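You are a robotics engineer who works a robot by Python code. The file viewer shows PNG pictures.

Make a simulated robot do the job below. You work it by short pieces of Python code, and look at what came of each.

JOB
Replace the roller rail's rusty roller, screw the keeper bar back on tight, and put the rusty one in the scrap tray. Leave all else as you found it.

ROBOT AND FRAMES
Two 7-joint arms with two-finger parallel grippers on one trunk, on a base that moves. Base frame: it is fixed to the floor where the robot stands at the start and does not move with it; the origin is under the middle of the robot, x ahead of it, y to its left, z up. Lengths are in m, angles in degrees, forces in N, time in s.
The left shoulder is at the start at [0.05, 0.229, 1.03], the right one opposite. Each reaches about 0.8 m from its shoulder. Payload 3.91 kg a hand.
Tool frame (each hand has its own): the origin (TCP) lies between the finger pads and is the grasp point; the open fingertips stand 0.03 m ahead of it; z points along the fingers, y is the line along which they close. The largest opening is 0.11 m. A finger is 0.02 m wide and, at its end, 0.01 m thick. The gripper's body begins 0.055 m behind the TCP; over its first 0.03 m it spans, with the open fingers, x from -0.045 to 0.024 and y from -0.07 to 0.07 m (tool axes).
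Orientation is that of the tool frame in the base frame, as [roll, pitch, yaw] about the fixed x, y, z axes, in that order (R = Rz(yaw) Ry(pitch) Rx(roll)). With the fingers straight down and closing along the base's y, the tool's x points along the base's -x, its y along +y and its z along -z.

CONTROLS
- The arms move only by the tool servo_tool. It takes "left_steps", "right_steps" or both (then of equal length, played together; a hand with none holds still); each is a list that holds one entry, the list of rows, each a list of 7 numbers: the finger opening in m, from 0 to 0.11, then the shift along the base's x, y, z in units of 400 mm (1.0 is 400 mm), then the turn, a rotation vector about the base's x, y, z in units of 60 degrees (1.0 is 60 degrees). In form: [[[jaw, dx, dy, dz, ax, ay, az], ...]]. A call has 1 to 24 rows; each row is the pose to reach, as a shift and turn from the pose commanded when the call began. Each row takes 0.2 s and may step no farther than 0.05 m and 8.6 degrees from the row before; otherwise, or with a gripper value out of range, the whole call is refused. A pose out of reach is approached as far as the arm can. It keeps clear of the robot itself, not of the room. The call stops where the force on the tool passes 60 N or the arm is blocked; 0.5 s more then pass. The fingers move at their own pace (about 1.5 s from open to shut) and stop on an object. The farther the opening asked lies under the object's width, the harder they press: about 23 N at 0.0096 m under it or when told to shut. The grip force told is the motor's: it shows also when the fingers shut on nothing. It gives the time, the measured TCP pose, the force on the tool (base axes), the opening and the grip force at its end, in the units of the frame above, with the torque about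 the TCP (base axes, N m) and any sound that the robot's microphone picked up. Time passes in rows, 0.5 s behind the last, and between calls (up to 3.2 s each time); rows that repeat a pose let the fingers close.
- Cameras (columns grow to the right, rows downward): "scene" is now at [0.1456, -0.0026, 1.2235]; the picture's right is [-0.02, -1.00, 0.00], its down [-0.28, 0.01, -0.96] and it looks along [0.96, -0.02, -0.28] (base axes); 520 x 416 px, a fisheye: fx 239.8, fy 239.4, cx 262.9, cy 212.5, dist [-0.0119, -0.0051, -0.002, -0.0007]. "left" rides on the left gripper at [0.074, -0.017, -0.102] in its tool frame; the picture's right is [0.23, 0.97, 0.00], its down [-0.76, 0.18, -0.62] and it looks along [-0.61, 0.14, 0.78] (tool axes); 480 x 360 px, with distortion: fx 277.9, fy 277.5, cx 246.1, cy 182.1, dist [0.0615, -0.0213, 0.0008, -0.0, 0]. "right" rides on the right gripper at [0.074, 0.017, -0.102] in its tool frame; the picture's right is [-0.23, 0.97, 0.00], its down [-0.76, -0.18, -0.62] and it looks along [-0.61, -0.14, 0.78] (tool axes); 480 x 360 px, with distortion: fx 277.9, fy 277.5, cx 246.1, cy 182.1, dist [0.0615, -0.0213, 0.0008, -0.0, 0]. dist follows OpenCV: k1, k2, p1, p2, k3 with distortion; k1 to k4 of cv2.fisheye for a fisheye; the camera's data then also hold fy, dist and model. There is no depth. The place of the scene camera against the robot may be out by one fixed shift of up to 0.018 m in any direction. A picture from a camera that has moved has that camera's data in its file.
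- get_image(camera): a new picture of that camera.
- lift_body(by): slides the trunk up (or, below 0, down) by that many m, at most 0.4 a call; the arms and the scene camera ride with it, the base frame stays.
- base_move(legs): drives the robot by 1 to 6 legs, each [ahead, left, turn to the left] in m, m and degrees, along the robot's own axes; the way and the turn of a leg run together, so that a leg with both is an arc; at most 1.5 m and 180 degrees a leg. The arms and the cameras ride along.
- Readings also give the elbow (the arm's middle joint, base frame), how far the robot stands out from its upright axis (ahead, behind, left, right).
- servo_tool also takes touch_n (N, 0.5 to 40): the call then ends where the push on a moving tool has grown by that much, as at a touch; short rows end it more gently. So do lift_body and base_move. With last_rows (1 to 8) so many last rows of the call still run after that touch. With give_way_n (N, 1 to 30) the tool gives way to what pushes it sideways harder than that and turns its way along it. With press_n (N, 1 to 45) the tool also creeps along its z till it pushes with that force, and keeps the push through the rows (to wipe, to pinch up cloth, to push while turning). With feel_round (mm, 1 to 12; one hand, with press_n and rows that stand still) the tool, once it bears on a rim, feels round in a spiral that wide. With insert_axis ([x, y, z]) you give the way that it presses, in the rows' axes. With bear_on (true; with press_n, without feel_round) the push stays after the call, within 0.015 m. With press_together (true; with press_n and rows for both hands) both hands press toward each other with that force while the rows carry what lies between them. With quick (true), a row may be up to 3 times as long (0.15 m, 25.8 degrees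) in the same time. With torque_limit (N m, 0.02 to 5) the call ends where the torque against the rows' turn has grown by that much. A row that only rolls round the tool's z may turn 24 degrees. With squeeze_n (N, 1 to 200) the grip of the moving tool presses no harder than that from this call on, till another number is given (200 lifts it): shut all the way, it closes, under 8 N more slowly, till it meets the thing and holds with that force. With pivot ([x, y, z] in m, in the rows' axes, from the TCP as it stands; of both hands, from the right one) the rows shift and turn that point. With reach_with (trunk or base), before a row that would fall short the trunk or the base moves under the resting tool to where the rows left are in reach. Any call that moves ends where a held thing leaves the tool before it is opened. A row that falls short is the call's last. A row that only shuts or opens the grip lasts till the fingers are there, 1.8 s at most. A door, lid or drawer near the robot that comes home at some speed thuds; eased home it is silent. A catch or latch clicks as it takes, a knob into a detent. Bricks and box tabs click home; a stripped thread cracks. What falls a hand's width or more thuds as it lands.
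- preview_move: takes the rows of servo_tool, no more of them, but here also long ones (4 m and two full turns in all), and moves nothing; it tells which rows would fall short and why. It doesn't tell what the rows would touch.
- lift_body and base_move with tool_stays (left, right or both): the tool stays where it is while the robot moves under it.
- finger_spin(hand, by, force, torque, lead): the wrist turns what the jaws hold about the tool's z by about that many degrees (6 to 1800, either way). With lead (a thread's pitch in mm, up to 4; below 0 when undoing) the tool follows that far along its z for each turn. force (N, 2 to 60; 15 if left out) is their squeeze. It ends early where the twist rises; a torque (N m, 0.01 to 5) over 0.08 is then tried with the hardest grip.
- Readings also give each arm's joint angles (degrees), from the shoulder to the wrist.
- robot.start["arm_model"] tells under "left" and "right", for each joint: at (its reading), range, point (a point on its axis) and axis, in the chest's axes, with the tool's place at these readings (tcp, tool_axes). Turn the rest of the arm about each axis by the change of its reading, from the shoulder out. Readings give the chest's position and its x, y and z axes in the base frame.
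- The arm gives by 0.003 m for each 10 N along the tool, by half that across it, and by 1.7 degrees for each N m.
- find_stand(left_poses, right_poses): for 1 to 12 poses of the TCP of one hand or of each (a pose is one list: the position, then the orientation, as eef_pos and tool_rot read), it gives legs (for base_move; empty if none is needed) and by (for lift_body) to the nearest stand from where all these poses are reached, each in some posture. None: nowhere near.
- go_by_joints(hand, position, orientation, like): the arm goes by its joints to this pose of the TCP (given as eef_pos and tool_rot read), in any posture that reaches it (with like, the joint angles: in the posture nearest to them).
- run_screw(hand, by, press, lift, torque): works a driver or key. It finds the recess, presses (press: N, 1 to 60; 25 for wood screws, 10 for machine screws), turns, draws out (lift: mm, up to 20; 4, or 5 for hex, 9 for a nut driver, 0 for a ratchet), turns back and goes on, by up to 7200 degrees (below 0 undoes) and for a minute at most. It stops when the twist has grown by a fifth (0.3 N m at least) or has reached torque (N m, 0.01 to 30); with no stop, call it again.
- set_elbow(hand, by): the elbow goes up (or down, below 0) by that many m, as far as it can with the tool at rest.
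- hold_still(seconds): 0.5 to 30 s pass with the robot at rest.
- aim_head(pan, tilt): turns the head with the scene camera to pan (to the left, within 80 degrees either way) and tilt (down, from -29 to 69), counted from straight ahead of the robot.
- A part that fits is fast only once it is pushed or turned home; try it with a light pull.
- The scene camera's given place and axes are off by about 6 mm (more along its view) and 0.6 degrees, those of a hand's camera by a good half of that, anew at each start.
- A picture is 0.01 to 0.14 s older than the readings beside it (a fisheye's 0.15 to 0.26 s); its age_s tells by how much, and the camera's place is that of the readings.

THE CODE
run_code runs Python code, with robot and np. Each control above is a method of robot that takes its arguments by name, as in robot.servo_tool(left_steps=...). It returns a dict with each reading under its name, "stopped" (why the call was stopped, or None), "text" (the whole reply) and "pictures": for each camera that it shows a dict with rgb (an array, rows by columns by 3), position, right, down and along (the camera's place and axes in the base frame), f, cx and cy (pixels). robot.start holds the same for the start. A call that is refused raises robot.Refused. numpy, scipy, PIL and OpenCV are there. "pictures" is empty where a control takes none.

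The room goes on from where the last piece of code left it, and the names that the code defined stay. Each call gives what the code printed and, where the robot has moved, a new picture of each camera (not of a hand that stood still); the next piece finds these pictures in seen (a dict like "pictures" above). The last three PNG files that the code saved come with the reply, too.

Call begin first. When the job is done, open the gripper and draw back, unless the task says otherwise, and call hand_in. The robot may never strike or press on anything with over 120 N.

Request:
begin()

```text
The code runs in /workdir/runs/start0.
clock: 0.0
left_eef_pos: [0.3516, -0.0208, 1.0611]
left_tool_rot: [-180.0, 0.0, -180.0]
left_force: [-0.6, -0.2, 0.5]
left_torque: [0.02, 0.0, 0.0]
left_finger_gap: 0.1099
left_grasp_force: 0.0
left_joint angles: [107.9, 8.1, -68.3, 92.5, -69.7, 112.2, -88.1]
left_elbow: [0.3444, 0.2544, 1.1321]
right_eef_pos: [0.3083, -0.2789, 1.0787]
right_tool_rot: [-179.9, 0.0, 179.9]
right_force: [1.0, -0.1, 0.0]
right_torque: [0.0, -0.02, 0.01]
right_finger_gap: 0.1101
right_grasp_force: 0.0
right_joint angles: [-6.4, 125.4, 39.1, 116.4, -44.7, 97.1, -135.9]
right_elbow: [0.0867, -0.4724, 1.2167]
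trunk travel left (down, up): [-0.25, 0.253]
robot x, y, heading: [0.0011, 0.0017, -0.3]
stands out: [0.411, 0.295, 0.314, 0.549]
chest position: [0.0001, 0.0014, 1.031]
chest axes: [[1.0, 0.0, 0.0], [0.0, 1.0, 0.0], [0.0, 0.0, 1.0]]
head pan, tilt: [-1.3, 16.2]
at 0 s; pictures: scene, right, left
```

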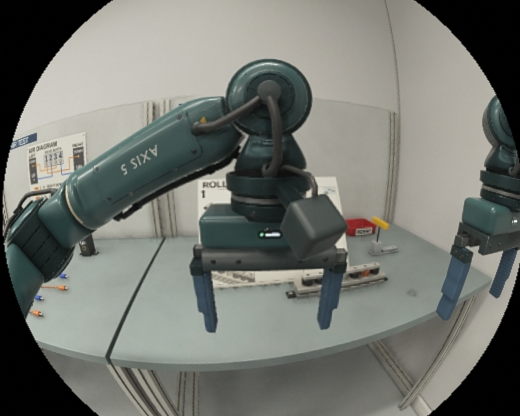

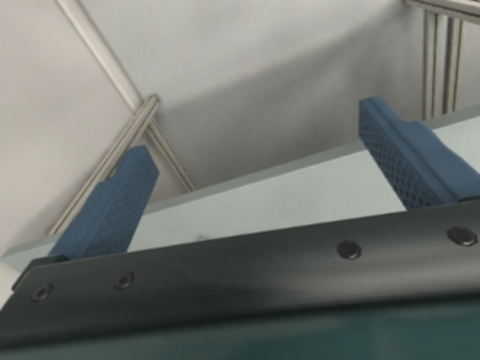

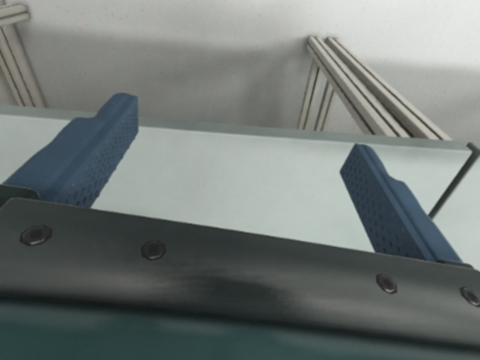

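```python
import numpy as np, cv2, json
from PIL import Image
from scipy.spatial.transform import Rotation as Rot
print(robot.start.keys())
for k,v in robot.start['pictures'].items():
    print(k,{a:(b if a!='rgb' else b.shape) for a,b in v.items()})
print(robot.start['arm_model'])
print([m for m in dir(robot) if not m.startswith('_')])
```

```text
dict_keys(['stopped', 'text', 'clock', 'left_eef_pos', 'left_tool_rot', 'left_force', 'left_torque', 'left_finger_gap', 'left_grasp_force', 'left_joint angles', 'left_elbow', 'right_eef_pos', 'right_tool_rot', 'right_force', 'right_torque', 'right_finger_gap', 'right_grasp_force', 'right_joint angles', 'right_elbow', 'trunk travel left (down, up)', 'robot x, y, heading', 'stands out', 'chest position', 'chest axes', 'head pan, tilt', 'pictures', 'arm_model'])
scene {'position': array([ 0.1456, -0.0026,  1.2235]), 'right': array([-0.023 , -0.9997,  0.    ]), 'down': array([-0.2796,  0.0064, -0.9601]), 'along': array([ 0.9599, -0.0221, -0.2796]), 'f': 239.8, 'cx': 262.9, 'cy': 212.5, 'fy': 239.4, 'dist': array([-0.0119, -0.0051, -0.002 , -0.0007]), 'model': 'fisheye', 'age_s': 0.226, 'rgb': (416, 520, 3)}
right {'position': array([ 0.2371, -0.263 ,  1.1803]), 'right': array([2.267e-01, 9.739e-01, 6.000e-04]), 'down': array([ 0.7605, -0.1775,  0.6247]), 'along': array([ 0.6085, -0.1411, -0.781 ]), 'f': 277.9, 'cx': 246.1, 'cy': 182.1, 'fy': 277.5, 'dist': array([ 0.0615, -0.0213,  0.0008, -0.    ,  0.    ]), 'model': 'radial', 'age_s': 0.027, 'rgb': (360, 480, 3)}
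left {'position': array([ 0.2769, -0.0392,  1.1644]), 'right': array([-0.2277,  0.9737,  0.001 ]), 'down': array([0.7618, 0.1775, 0.623 ]), 'along': array([ 0.6065,  0.1426, -0.7822]), 'f': 277.9, 'cx': 246.1, 'cy': 182.1, 'fy': 277.5, 'dist': array([ 0.0615, -0.0213,  0.0008, -0.    ,  0.    ]), 'model': 'radial', 'age_s': 0.021, 'rgb': (360, 480, 3)}
{'left': {'at': [107.9, 8.06, -68.33, 92.53, -69.7, 112.18, -88.07], 'range': [[-66.0, 170.0], [-23.0, 147.0], [-147.0, 147.0], [2.0, 144.0], [-164.0, 164.0], [-115.0, 115.0], [-172.0, 172.0]], 'point': [[0.05, 0.1646, 0.0], [0.05, 0.229, 0.0], [0.1376, 0.242, 0.0283], [0.3423, 0.254, 0.1022], [0.3581, 0.1672, 0.1448], [0.3518, -0.0216, 0.2219], [0.3518, -0.0216, 0.1669]], 'axis': [[0.0, -1.0, 0.0], [-0.3073, 0.0, 0.9516], [-0.9422, -0.1402, -0.3043], [0.3348, -0.3656, -0.8684], [0.0312, 0.9254, -0.3776], [0.9994, -0.0337, 0.0], [0.0, 0.0, 1.0]], 'slides': [False, False, False, False, False, False, False], 'tcp': [0.3518, -0.0216, 0.0319], 'tool_axes': [[-1.0, -0.0001, 0.0], [-0.0001, 1.0, 0.0], [0.0, 0.0, -1.0]]}, 'right': {'at': [-6.36, 125.4, 39.11, 116.38, -44.74, 97.12, -135.92], 'range': [[-66.0, 170.0], [-23.0, 147.0], [-147.0, 147.0], [2.0, 144.0], [-164.0, 164.0], [-115.0, 115.0], [-172.0, 172.0]], 'point': [[0.05, -0.1646, 0.0], [0.05, -0.229, 0.0], [0.056, -0.3048, 0.0535], [0.0865, -0.4744, 0.187], [0.1634, -0.4195, 0.2131], [0.309, -0.2789, 0.2386], [0.309, -0.2788, 0.1836]], 'axis': [[0.0, -1.0, 0.0], [-0.9938, 0.0, 0.1108], [0.0642, -0.8151, 0.5758], [-0.5569, 0.4495, 0.6984], [0.7134, 0.6896, 0.125], [-0.695, 0.719, 0.0001], [0.0007, 0.0008, -1.0]], 'slides': [False, False, False, False, False, False, False], 'tcp': [0.3091, -0.2787, 0.0486], 'tool_axes': [[-1.0, 0.0009, -0.0007], [0.0009, 1.0, 0.0008], [0.0007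, 0.0008, -1.0]]}}
['Refused', 'start']
at 0 s; pictures: none, as the robot has not moved
```

```python
S={'last':robot.start}
def RM(rpy): return Rot.from_euler('xyz',rpy,degrees=True).as_matrix()
def RPY(R): return Rot.from_matrix(R).as_euler('xyz',degrees=True)
def upd(r):
    S['last']=r; return r
def pose(h):
    r=S['last']; return np.array(r[h+'_eef_pos'],float),RM(r[h+'_tool_rot'])
JAW={'left':0.11,'right':0.11}
def brief(r,h=None):
    for hh in ([h] if h else ['left','right']):
        print(hh,'pos',r[hh+'_eef_pos'],'rot',r[hh+'_tool_rot'],'F',r[hh+'_force'],'T',r[hh+'_torque'],'gap',r[hh+'_finger_gap'],'gf',r[hh+'_grasp_force'])
    if r['stopped']: print('STOPPED',r['stopped'])
    extra=[l for l in r['text'].split('\n') if not any(l.startswith(p) for p in ['clock','left_','right_','trunk travel','robot x','stands out','chest','head pan'])]
    if extra: print('  ',' | '.join(extra))
def mv(h,pos=None,R=None,jaw=None,d=None,step=0.04,astep=7.5,hold=0,quiet=False,**kw):
    p0,R0=pose(h)
    if jaw is not None: JAW[h]=jaw
    dp=np.zeros(3)
    if pos is not None: dp=np.array(pos,float)-p0
    if d is not None: dp=np.array(d,float)
    rv=np.zeros(3) if R is None else Rot.from_matrix(R@R0.T).as_rotvec(degrees=True)
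    n=max(1,int(np.ceil(max(np.linalg.norm(dp)/step,np.linalg.norm(rv)/astep))))
    done=0
    while done<n:
        m=min(24-hold,n-done)
        rows=[[JAW[h],*(dp*(i+1)/n/0.4),*(rv*(i+1)/n/60)] for i in range(m)]
        done+=m
        if done==n: rows+= [rows[-1]]*hold
        rows=[[float(x) for x in r] for r in rows]
        r=upd(robot.servo_tool(**{h+'_steps':[rows]},**kw))
        if r['stopped']: break
    if not quiet or r['stopped']: brief(r,h)
    return r
def grip(h,jaw,n=3,**kw):
    JAW[h]=jaw
    r=upd(robot.servo_tool(**{h+'_steps':[[[jaw,0,0,0,0,0,0]]*n]},**kw)); brief(r,h); return r
def img(c):
    r=robot.get_image(camera=c); return r['pictures'][c]
def ray(P,u,v):
    K=np.array([[P['f'],0,P['cx']],[0,P['fy'],P['cy']],[0,0,1.]])
    pt=np.array([[[u,v]]],float)
    if P['model']=='fisheye': x=cv2.fisheye.undistortPoints(pt,K,np.array(P['dist'],float))[0,0]
    else: x=cv2.undistortPoints(pt,K,np.array(P['dist'],float))[0,0]
    d=x[0]*np.array(P['right'])+x[1]*np.array(P['down'])+np.array(P['along'])
    return np.array(P['position']),d/np.linalg.norm(d)
def onz(P,u,v,z):
    o,d=ray(P,u,v); return o+d*(z-o[2])/d[2]
def proj(P,X):
    X=np.atleast_2d(np.array(X,float))-P['position']
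    Xc=np.stack([X@P['right'],X@P['down'],X@P['along']],1)
    K=np.array([[P['f'],0,P['cx']],[0,P['fy'],P['cy']],[0,0,1.]])
    if P['model']=='fisheye': q=cv2.fisheye.projectPoints(Xc[None],np.zeros(3),np.zeros(3),K,np.array(P['dist'],float))[0][0]
    else: q=cv2.projectPoints(Xc,np.zeros(3),np.zeros(3),K,np.array(P['dist'],float))[0][:,0]
    return q
def tri(obs):
    A=np.zeros((3,3));b=np.zeros(3);L=[]
    for P,u,v in obs:
        o,d=ray(P,u,v);M=np.eye(3)-np.outer(d,d);A+=M;b+=M@o;L.append((o,M))
    X=np.linalg.solve(A,b); return X,[round(float(np.linalg.norm(M@(X-o)))*1000,2) for o,M in L]
def crop(P,x0,y0,x1,y1,s=4,name='c.png',grid=20,marks=None):
    a=P['rgb'][y0:y1,x0:x1]
    b=cv2.resize(a,None,fx=s,fy=s,interpolation=cv2.INTER_CUBIC).copy()
    if grid:
        for x in range((x0//grid+1)*grid,x1,grid):
            X=int((x-x0+.5)*s);cv2.line(b,(X,0),(X,8),(255,255,0),1);cv2.putText(b,str(x),(X-12,20),0,.4,(255,255,0),1)
        for y in range((y0//grid+1)*grid,y1,grid):
            Y=int((y-y0+.5)*s);cv2.line(b,(0,Y),(8,Y),(255,255,0),1);cv2.putText(b,str(y),(10,Y+4),0,.4,(255,255,0),1)
    if marks is not None:
        for u,v in marks: cv2.drawMarker(b,(int((u-x0+.5)*s),int((v-y0+.5)*s)),(255,0,255),cv2.MARKER_CROSS,10,1)
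    Image.fromarray(b).save(name)
np.set_printoptions(precision=4,suppress=True)
DOWN=np.diag([-1.,1,-1])
mv('left',[0.30,0.33,1.08])
r=upd(robot.aim_head(pan=-12,tilt=28))
P=img('scene'); crop(P,0,0,520,416,2,'a.png',40)
```

```text
left pos [0.3021, 0.3281, 1.082] rot [-179.7, 0.0, 179.9] F [-0.2, 0.1, 0.0] T [0.03, 0.02, 0.03] gap 0.1099 gf 0.1
   left joints allow a turn about the tool's z of: [40.0, -300.0]
at 3 s; pictures: scene, left, a.png
```

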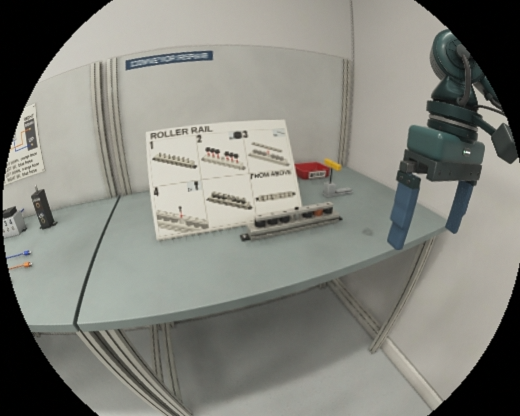

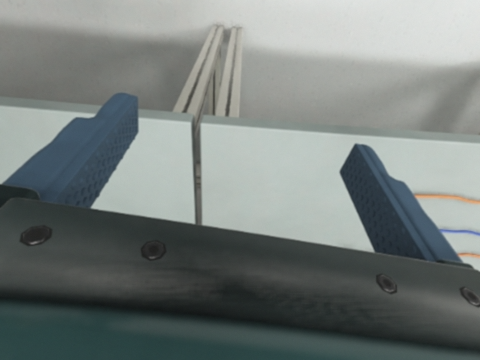

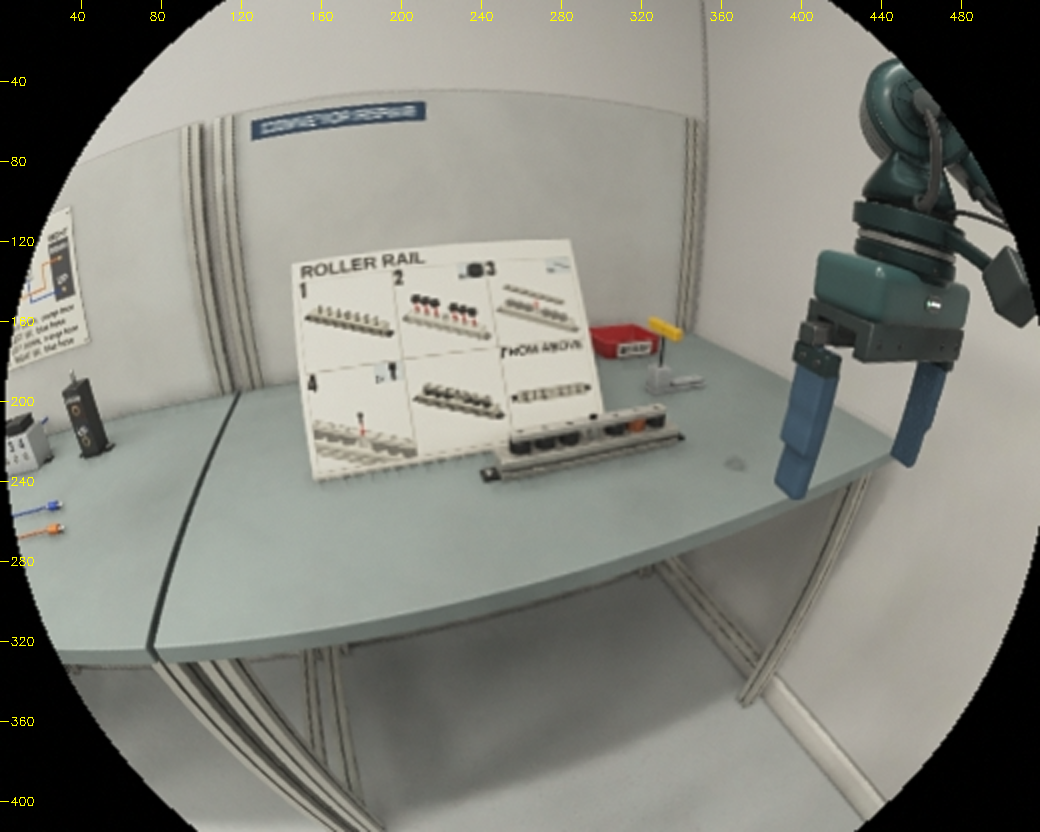

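```python
PL=seen['left'];PS=P
X,e=tri([(PS,76,322),(PL,196,121)]);print(X,e)
z=X[2]
for n,(u,v) in dict(railL=(243,237),railR=(341,218),key=(330,194),tray=(315,178),boardL=(157,239),boardR=(301,218),cornerR=(447,220),backL=(119,196),backR=(345,168),spot=(367,231)).items(): print(n,onz(PS,u,v,z))
crop(PS,130,110,380,260,5,'a.png')
```

```text
[0.3906 0.2854 0.8701] [1.35, 1.35]
railL [ 0.6319 -0.0781  0.8701]
railR [ 0.6673 -0.3695  0.8701]
key [ 0.8365 -0.4168  0.8701]
tray [ 1.0042 -0.4303  0.8701]
boardL [0.6622 0.1455 0.8701]
boardR [ 0.6932 -0.2524  0.8701]
cornerR [ 0.5597 -0.7704  0.8701]
backL [1.0051 0.3771 0.8701]
backR [ 1.1228 -0.6472  0.8701]
spot [ 0.5836 -0.4088  0.8701]
at 3 s; pictures: a.png
```

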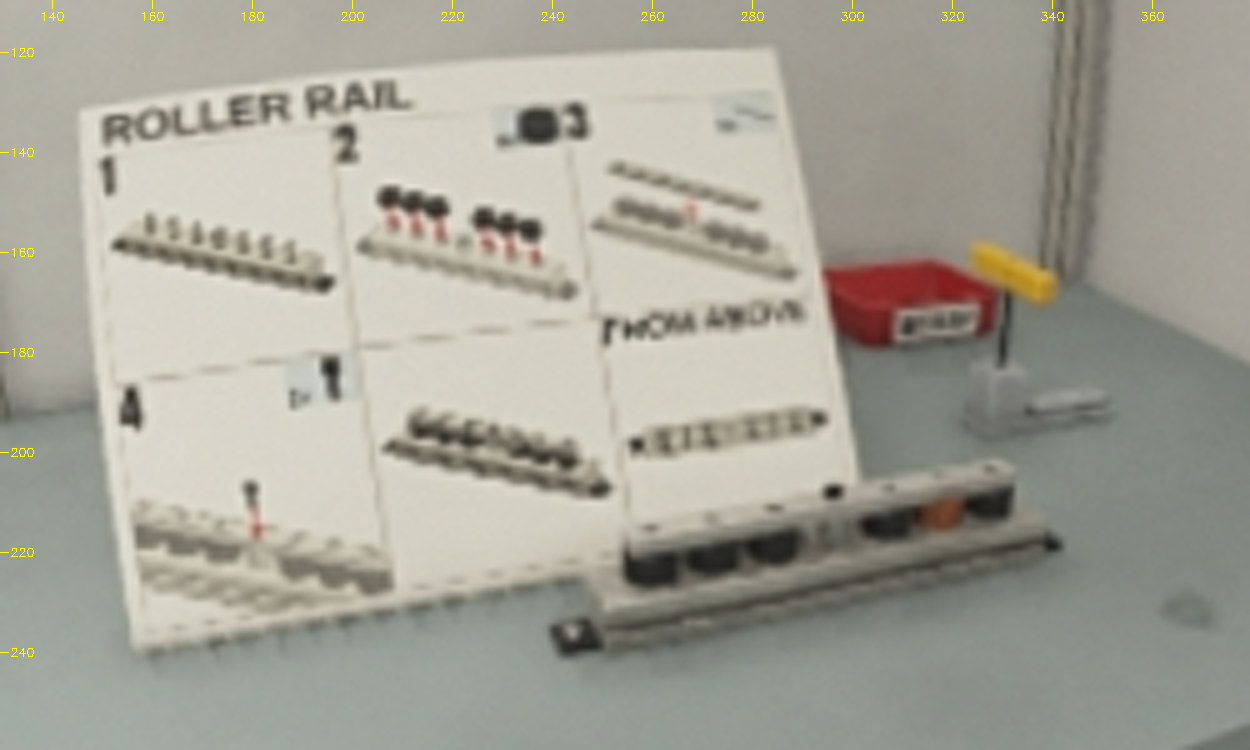

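```python
r=upd(robot.lift_body(by=0.24)); print(r['text'])
r=upd(robot.aim_head(pan=-15,tilt=35))
P=img('scene'); PS2=P; crop(P,100,80,440,300,4,'a.png',20)
```

```text
clock: 7.0
left_eef_pos: [0.303, 0.3281, 1.3214]
left_tool_rot: [-179.9, 0.0, -180.0]
left_force: [-0.1, -0.6, -1.0]
left_torque: [0.01, -0.02, 0.01]
left_finger_gap: 0.1099
left_grasp_force: 0.0
left_joint angles: [152.7, 70.5, -112.0, 114.4, -54.8, 115.3, -132.0]
left_elbow: [0.1108, 0.5149, 1.3716]
right_eef_pos: [0.3084, -0.2792, 1.3183]
right_tool_rot: [180.0, 0.0, 180.0]
right_force: [-0.1, -0.1, 0.0]
right_torque: [0.0, 0.0, 0.01]
right_finger_gap: 0.1101
right_grasp_force: 0.0
right_joint angles: [-6.3, 125.5, 39.1, 116.2, -44.6, 97.2, -136.0]
right_elbow: [0.0853, -0.475, 1.4568]
trunk travel left (down, up): [-0.49, 0.013]
robot x, y, heading: [0.0011, 0.0017, -0.3]
stands out: [0.357, 0.295, 0.582, 0.548]
chest position: [0.0008, -0.0003, 1.2668]
chest axes: [[1.0, 0.0, -0.0001], [0.0, 1.0, 0.0], [0.0001, 0.0, 1.0]]
head pan, tilt: [-12.0, 28.0]
at 8 s; pictures: scene, right, left, a.png
```

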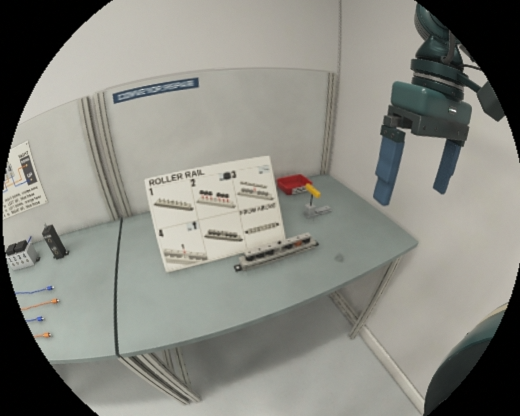

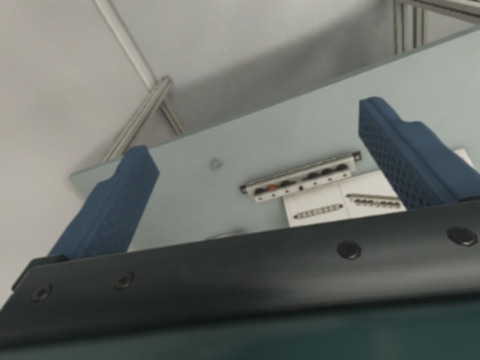

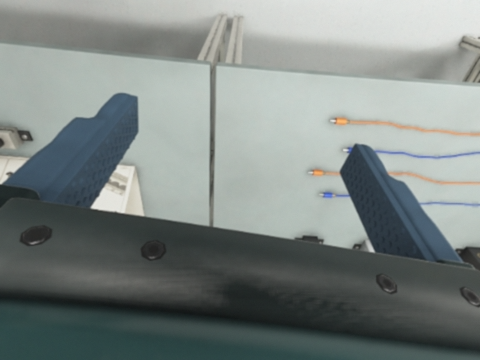

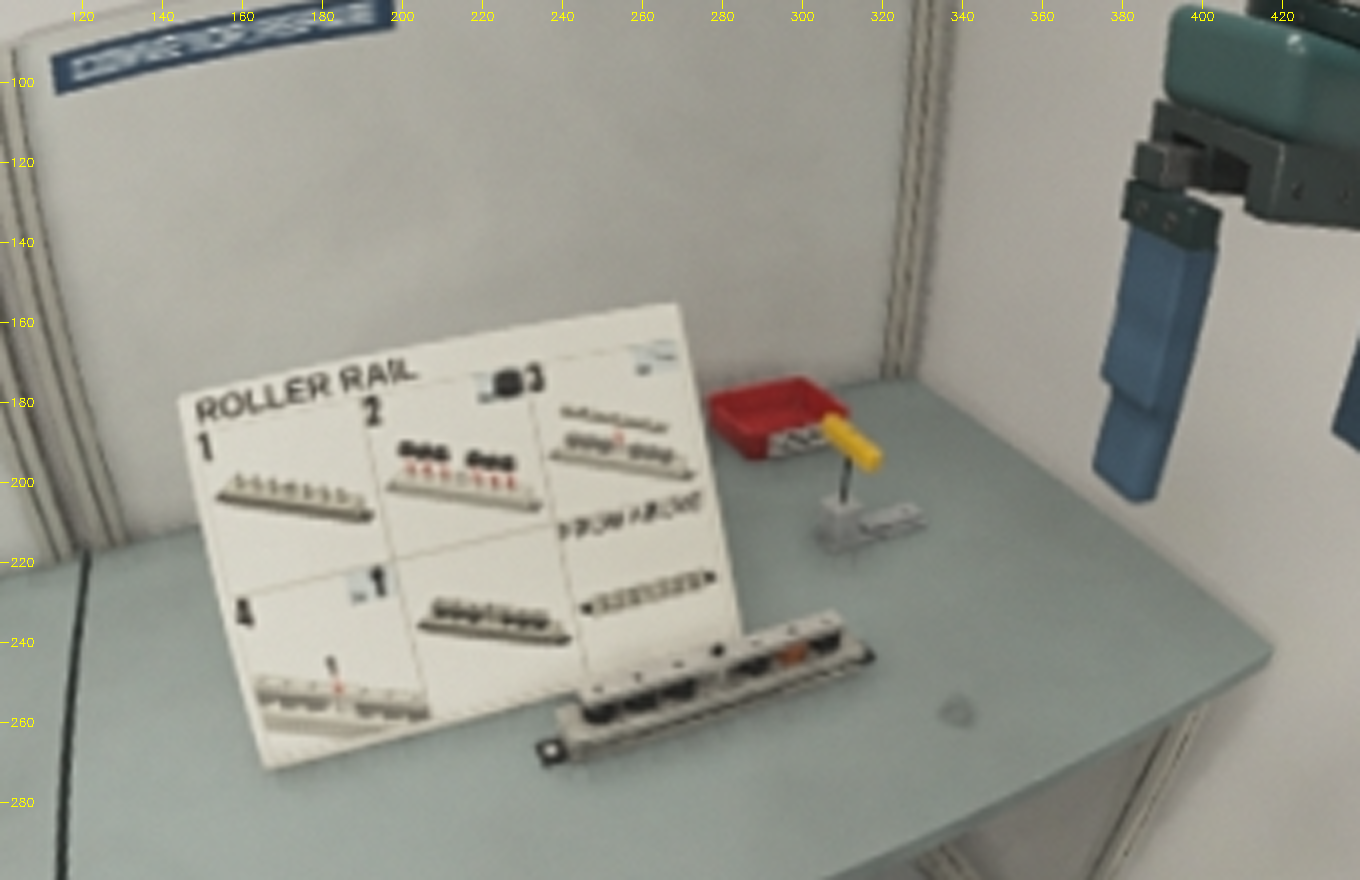

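```python
def c1(x,y): return (130+x/5-.5,110+y/5-.5)
def c2(x,y): return (100+x/4-.5,80+y/4-.5)
for n,a,b in [('bTL',(80,108),(180,396)),('bTR',(775,48),(678,304)),('bBL',(133,650),(265,770)),('screw',(833,492),(718,650)),('footL',(573,633),(551,750)),('footR',(1052,542),(868,655)),('keytop',(1013,270),(850,440)),('spot',(1188,608),(956,710)),('rust',(940,514),(791,654)),('trayFL',(873,345),(757,459))]:
    print(n,tri([(PS,*c1(*a)),(PS2,*c2(*b))]))
PR=seen['right']
print(tri([(PS2,417/1*0+416.5,242.5),(PR,68,177)]))
r=upd(robot.aim_head(pan=-60,tilt=35)); Pa=img('scene')
r=upd(robot.aim_head(pan=45,tilt=35)); Pb=img('scene')
r=upd(robot.aim_head(pan=0,tilt=69)); Pc=img('scene')
Image.fromarray(np.hstack([Pa['rgb'],Pb['rgb'],Pc['rgb']])).save('a.png')
r=upd(robot.aim_head(pan=-15,tilt=35))
```

```text
bTL (array([0.8144, 0.1662, 1.1281]), [0.34, 0.34])
bTR (array([ 0.8634, -0.2459,  1.1281]), [0.43, 0.43])
bBL (array([0.6646, 0.1493, 0.8672]), [0.18, 0.18])
screw (array([ 0.6584, -0.2215,  0.9228]), [0.39, 0.39])
footL (array([ 0.6359, -0.081 ,  0.8698]), [0.4, 0.4])
footR (array([ 0.6722, -0.3675,  0.8682]), [1.08, 1.08])
keytop (array([ 0.8458, -0.4151,  0.9812]), [1.36, 1.36])
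spot (array([ 0.5881, -0.4118,  0.8669]), [1.01, 1.01])
rust (array([ 0.6583, -0.2847,  0.903 ]), [0.23, 0.23])
trayFL (array([ 1.0195, -0.3884,  0.8646]), [1.01, 1.01])
(array([ 0.5769, -0.8255,  0.8243]), [0.82, 0.82])
at 15 s; pictures: scene, a.png
```

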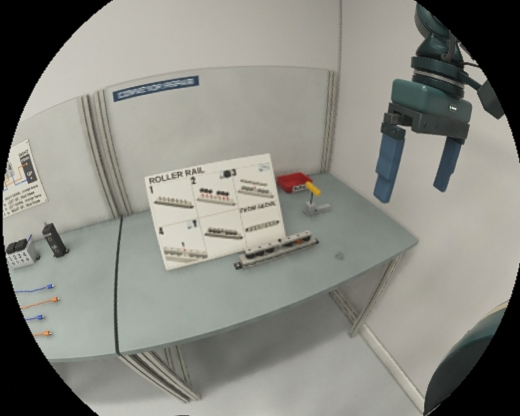

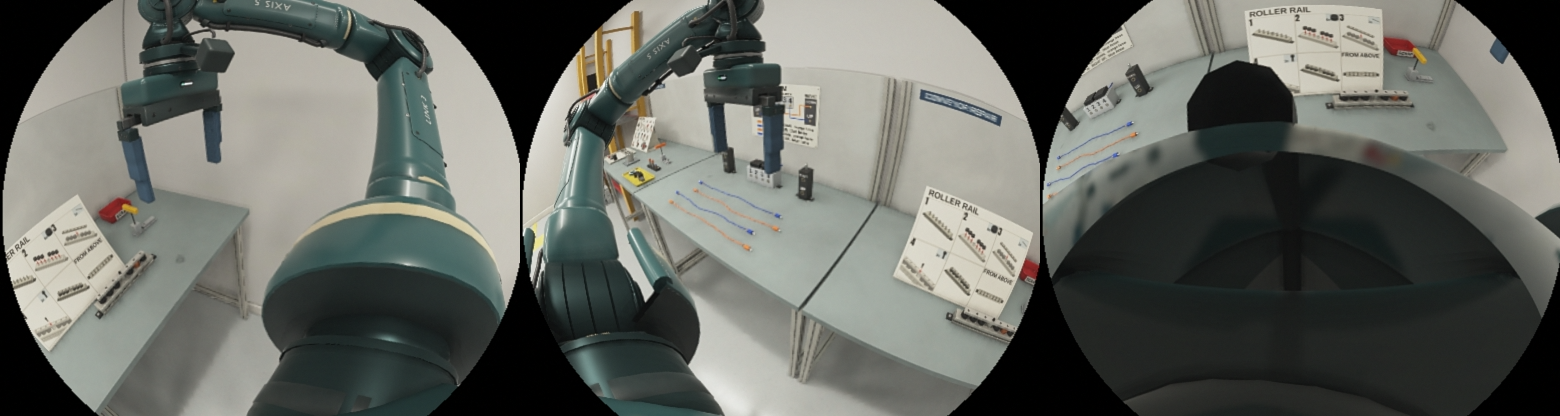

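```python
def Rz(a): return Rot.from_euler('z',a,degrees=True).as_matrix()
def Ry(a): return Rot.from_euler('y',a,degrees=True).as_matrix()
def Rx(a): return Rot.from_euler('x',a,degrees=True).as_matrix()
mv('right',[0.72,-0.40,1.28],Rz(30)@DOWN)
P=img('right'); A1=P
def up(P,name='a.png',s=3,rows=260):
    Image.fromarray(cv2.resize(P['rgb'][:rows][::-1,::-1],None,fx=s,fy=s,interpolation=cv2.INTER_CUBIC)).save(name)
up(P)
```

```text
right pos [0.525, -0.3412, 1.2957] rot [180.0, 0.2, -164.4] F [0.4, 0.7, 0.0] T [0.01, -0.01, 0.03] gap 0.1101 gf 0.1
   right hand out of reach, approached as far as the arm can: row 6 (row 6: joint 1, 6, 7 at its end (1 is at the shoulder); short by 0.008 m and 1.0 degrees) | right joints allow a turn about the tool's z of: [350.0, 0.0]
at 17 s; pictures: scene, right, a.png
```

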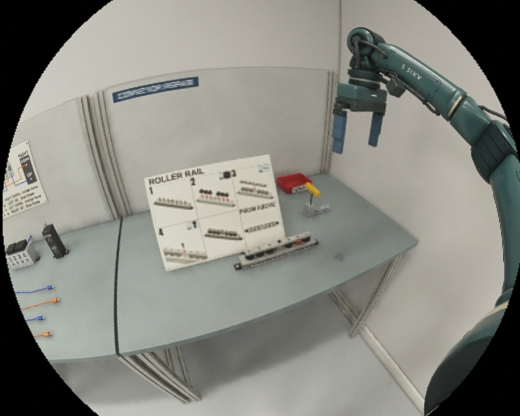

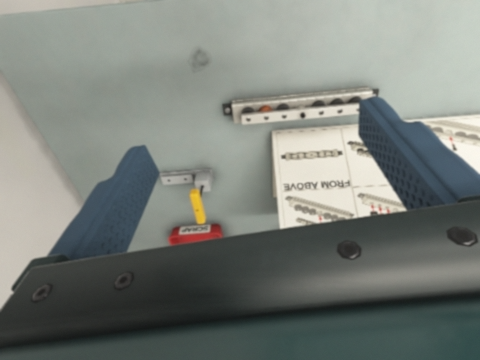

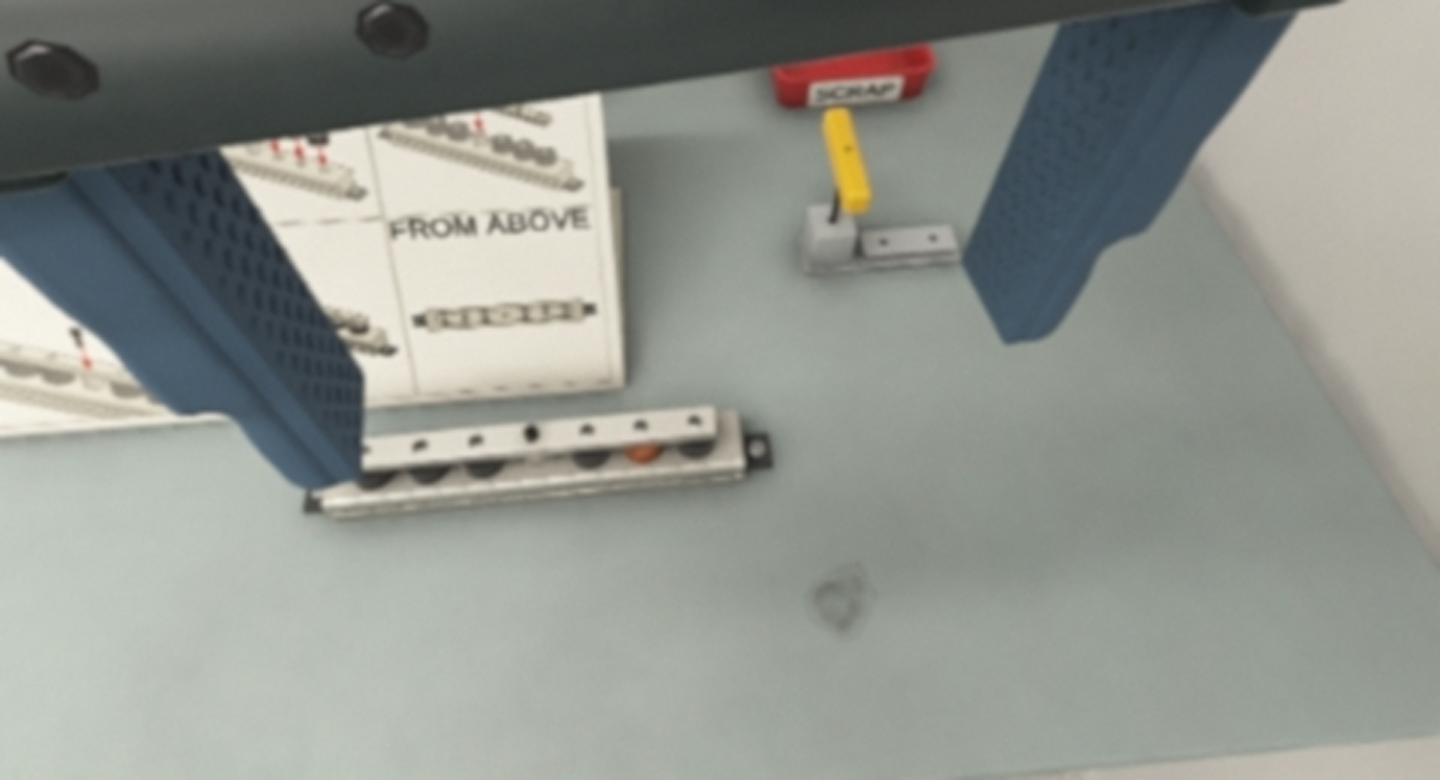

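```python
mv('right',[0.50,-0.30,1.22],Rz(-80)@DOWN,astep=8.4)
A2=img('right')
mv('right',[0.46,-0.26,1.22],Rz(-185)@DOWN,astep=8.4)
A3=img('right'); up(A3,'a.png',2); up(A2,'b.png',2)
print(S['last']['text'])
```

```text
right pos [0.5018, -0.3011, 1.2215] rot [180.0, 0.1, 100.2] F [-0.7, -0.6, 0.5] T [0.01, -0.02, 0.0] gap 0.1101 gf 0.0
   right joints allow a turn about the tool's z of: [250.0, -100.0]
right pos [0.4591, -0.2602, 1.2211] rot [179.9, -0.2, -5.3] F [0.2, -0.7, 0.5] T [0.0, 0.0, 0.01] gap 0.1101 gf 0.1
   right joints allow a turn about the tool's z of: [130.0, -220.0]
clock: 22.8
left_eef_pos: [0.3023, 0.3271, 1.3219]
left_tool_rot: [-179.9, 0.0, -180.0]
left_force: [0.3, -0.5, 0.8]
left_torque: [0.01, 0.0, -0.01]
left_finger_gap: 0.1099
left_grasp_force: 0.0
left_joint angles: [152.6, 70.7, -112.1, 114.7, -55.0, 115.1, -132.0]
left_elbow: [0.1116, 0.5151, 1.375]
right_eef_pos: [0.4591, -0.2602, 1.2211]
right_tool_rot: [179.9, -0.2, -5.3]
right_force: [0.2, -0.7, 0.5]
right_torque: [0.0, 0.0, 0.01]
right_finger_gap: 0.1101
right_grasp_force: 0.1
right_joint angles: [-38.7, 137.9, 43.9, 97.3, -55.5, 80.7, 42.5]
right_elbow: [0.2125, -0.4264, 1.4482]
right joints allow a turn about the tool's z of: [130.0, -220.0]
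trunk travel left (down, up): [-0.49, 0.013]
robot x, y, heading: [0.0011, 0.0017, -0.3]
stands out: [0.557, 0.295, 0.582, 0.502]
chest position: [-0.0002, -0.0007, 1.271]
chest axes: [[1.0, 0.0, 0.0001], [0.0, 1.0, 0.0002], [-0.0001, -0.0002, 1.0]]
head pan, tilt: [-15.0, 35.1]
at 23 s; pictures: scene, right, a.png, b.png
```

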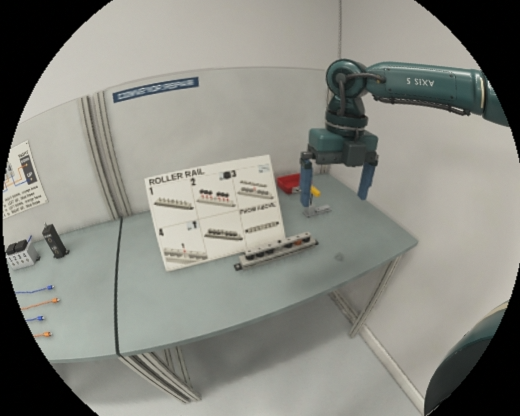

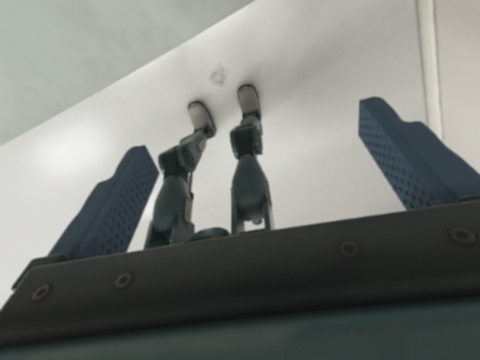

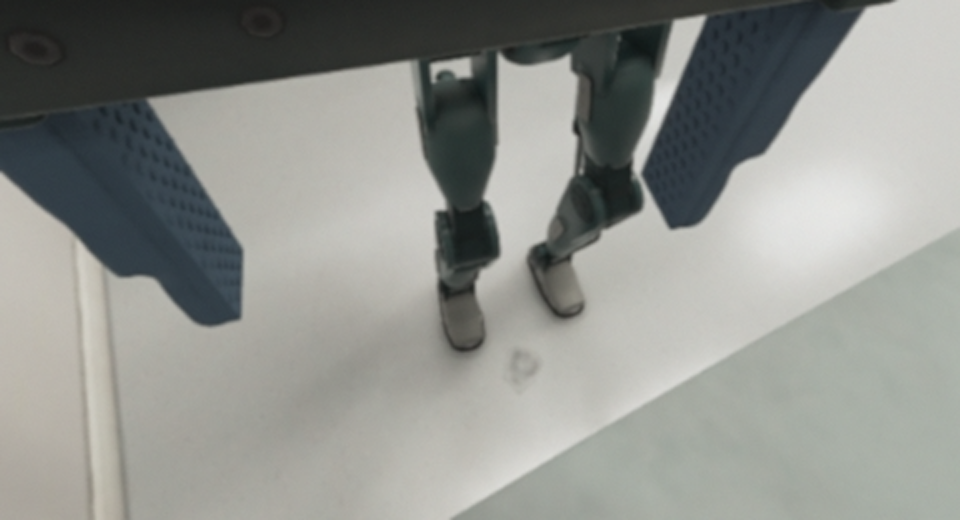

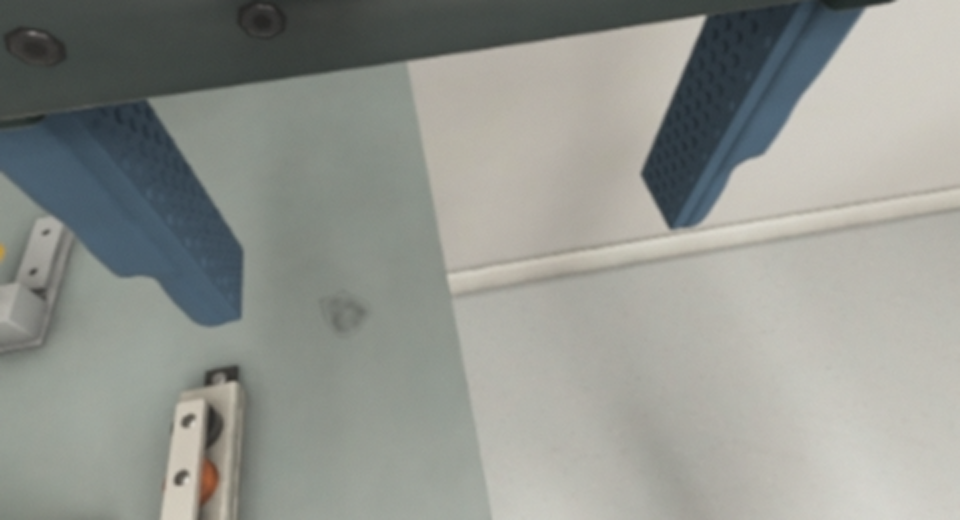

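```python
TH=7.0
def uv(X): return Rz(-TH)@np.array(X)
def W(u,v,z): return Rz(TH)@np.array([u,v,z])
def unup(x,y,s=2,rows=260): return (479-(x/s-.5+.5/s), rows-1-(y/s-.5+.5/s))
print('wall foot',uv(onz(A2,*unup(460,294),0)),uv(onz(A2,*unup(950,210),0)),uv(onz(A3,*unup(125,500),0)))
print('edge',uv(onz(A2,*unup(408,62),.868)),uv(onz(A2,*unup(492,515),.868)),uv(onz(A3,*unup(452,518),.868)),uv(onz(A3,*unup(958,229),.868)))
print('toe',uv(onz(A3,*unup(465,350),0.02)),'knee',tri([(A3,*unup(465,255)),(A3,*unup(465,255))]) if 0 else '')
mv('right',[0.40,-0.26,1.22],Rz(-90)@DOWN,astep=8.4,quiet=True)
mv('right',[0.36,-0.24,1.22],Rz(-5)@DOWN,astep=8.4)
mv('left',[0.36,0.25,1.24])
print(S['last']['stands out'])
```

```text
wall foot [ 0.385  -0.8837  0.    ] [-0.9773 -0.8995  0.    ] [ 0.0499 -0.8927  0.    ]
edge [ 0.455  -0.7972  0.868 ] [ 0.4493 -0.3316  0.868 ] [ 0.4487 -0.3382  0.868 ] [0.441  0.1736 0.868 ]
toe [ 0.0863 -0.1603  0.02  ] knee 
right pos [0.3594, -0.2398, 1.2195] rot [-179.7, 0.1, 175.0] F [-0.5, -0.8, 0.4] T [-0.01, -0.02, -0.03] gap 0.1101 gf 0.0
   right joints allow a turn about the tool's z of: [310.0, -60.0]
left pos [0.3603, 0.2492, 1.2392] rot [180.0, -0.1, -179.9] F [0.1, -0.4, 0.2] T [-0.03, 0.02, 0.01] gap 0.1099 gf 0.1
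   left joints allow a turn about the tool's z of: [50.0, -300.0]
[0.408, 0.295, 0.552, 0.551]
at 29 s; pictures: scene, right, left
```

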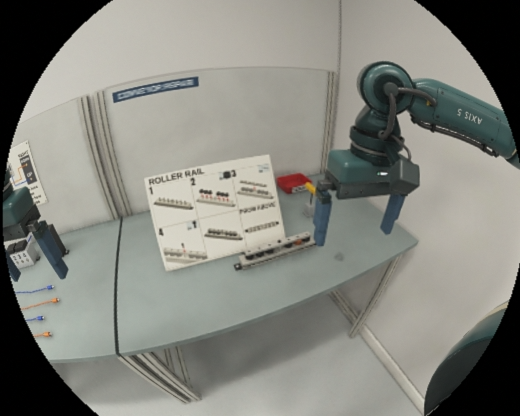

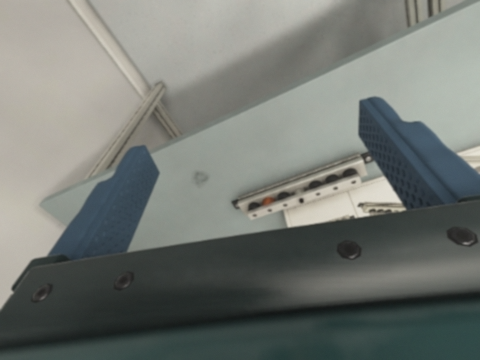

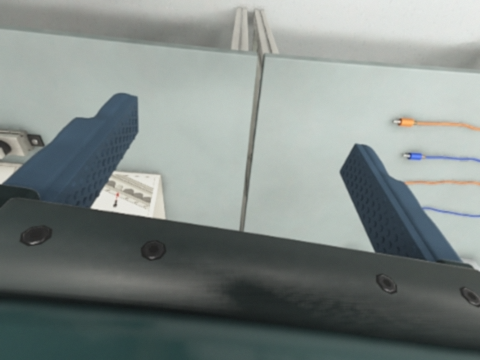

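```python
r=upd(robot.base_move(legs=[[0,0,7.5],[0.19,-0.05,0]])); print(r['text'])
mv('left',W(0.74,0.25,1.20),Rz(TH-65)@DOWN,astep=8.4)
up(img('left'),'a.png',2)
```

```text
clock: 31.8
left_eef_pos: [0.515, 0.2716, 1.2403]
left_tool_rot: [-180.0, -0.1, -172.3]
left_force: [0.1, 0.9, -0.4]
left_torque: [-0.03, 0.0, 0.06]
left_finger_gap: 0.1099
left_grasp_force: 0.1
left_joint angles: [139.4, 58.4, -116.3, 117.9, -60.7, 94.1, -125.3]
left_elbow: [0.2996, 0.478, 1.4001]
right_eef_pos: [0.5804, -0.214, 1.2198]
right_tool_rot: [-179.7, 0.1, -177.6]
right_force: [0.8, -0.3, -0.2]
right_torque: [-0.02, 0.01, 0.02]
right_finger_gap: 0.1101
right_grasp_force: 0.0
right_joint angles: [-45.5, 121.8, 66.3, 120.1, -63.6, 92.4, -117.2]
right_elbow: [0.4389, -0.4804, 1.3897]
trunk travel left (down, up): [-0.489, 0.014]
robot x, y, heading: [0.1902, -0.0266, 8.0]
stands out: [0.408, 0.295, 0.552, 0.551]
chest position: [0.1922, -0.0252, 1.2702]
chest axes: [[0.991, 0.1335, -0.0007], [-0.1335, 0.991, 0.0002], [0.0007, -0.0001, 1.0]]
head pan, tilt: [-15.0, 35.2]
left pos [0.622, 0.3094, 1.2173] rot [179.9, -0.1, 151.0] F [0.2, 0.4, -0.1] T [0.0, 0.04, 0.0] gap 0.1099 gf 0.0
   left hand out of reach, approached as far as the arm can: row 5 (row 5: joint 7 at its end (1 is at the shoulder); short by 0.013 m and 4.0 degrees) | left joints allow a turn about the tool's z of: [0.0, -350.0]
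at 33 s; pictures: scene, right, left, a.png
```

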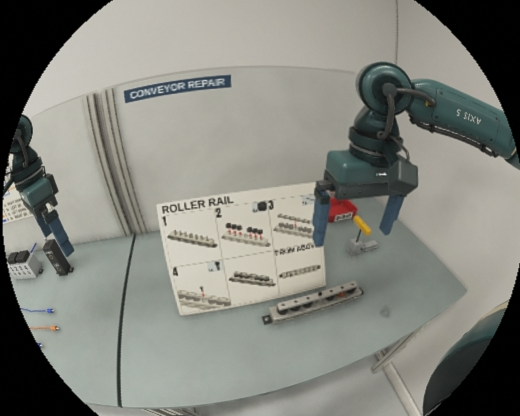

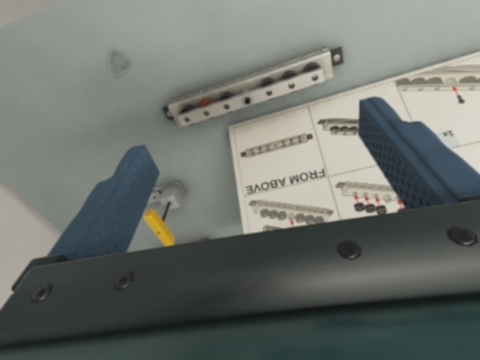

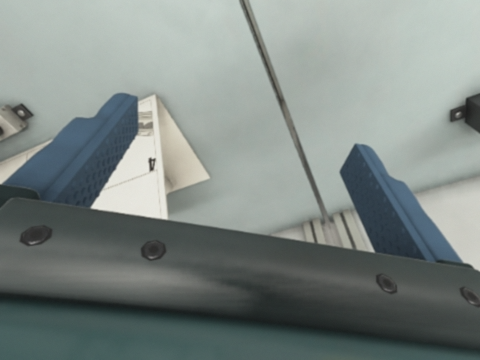

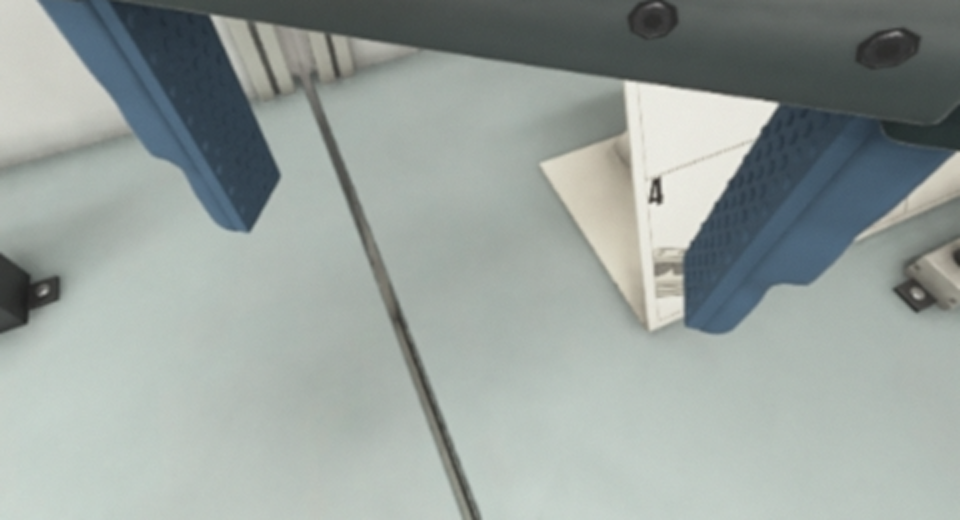

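```python
mv('left',W(0.50,0.22,1.22),Rz(TH)@DOWN,astep=8.4,quiet=True)
mv('right',W(0.80,-0.42,1.23),Rz(TH+25)@Ry(-15)@DOWN,astep=8.4)
B1=img('right');up(B1,'a.png',3)
```

```text
right pos [0.7805, -0.2958, 1.2251] rot [179.3, 11.5, -155.2] F [-0.3, 0.0, -0.7] T [0.0, -0.01, 0.04] gap 0.1101 gf 0.0
   right hand out of reach, approached as far as the arm can: row 7 (row 7: joint 1, 7 at its end (1 is at the shoulder); short by 0.033 m and 4.0 degrees) | right joints allow a turn about the tool's z of: [350.0, 0.0]
at 37 s; pictures: scene, right, left, a.png
```

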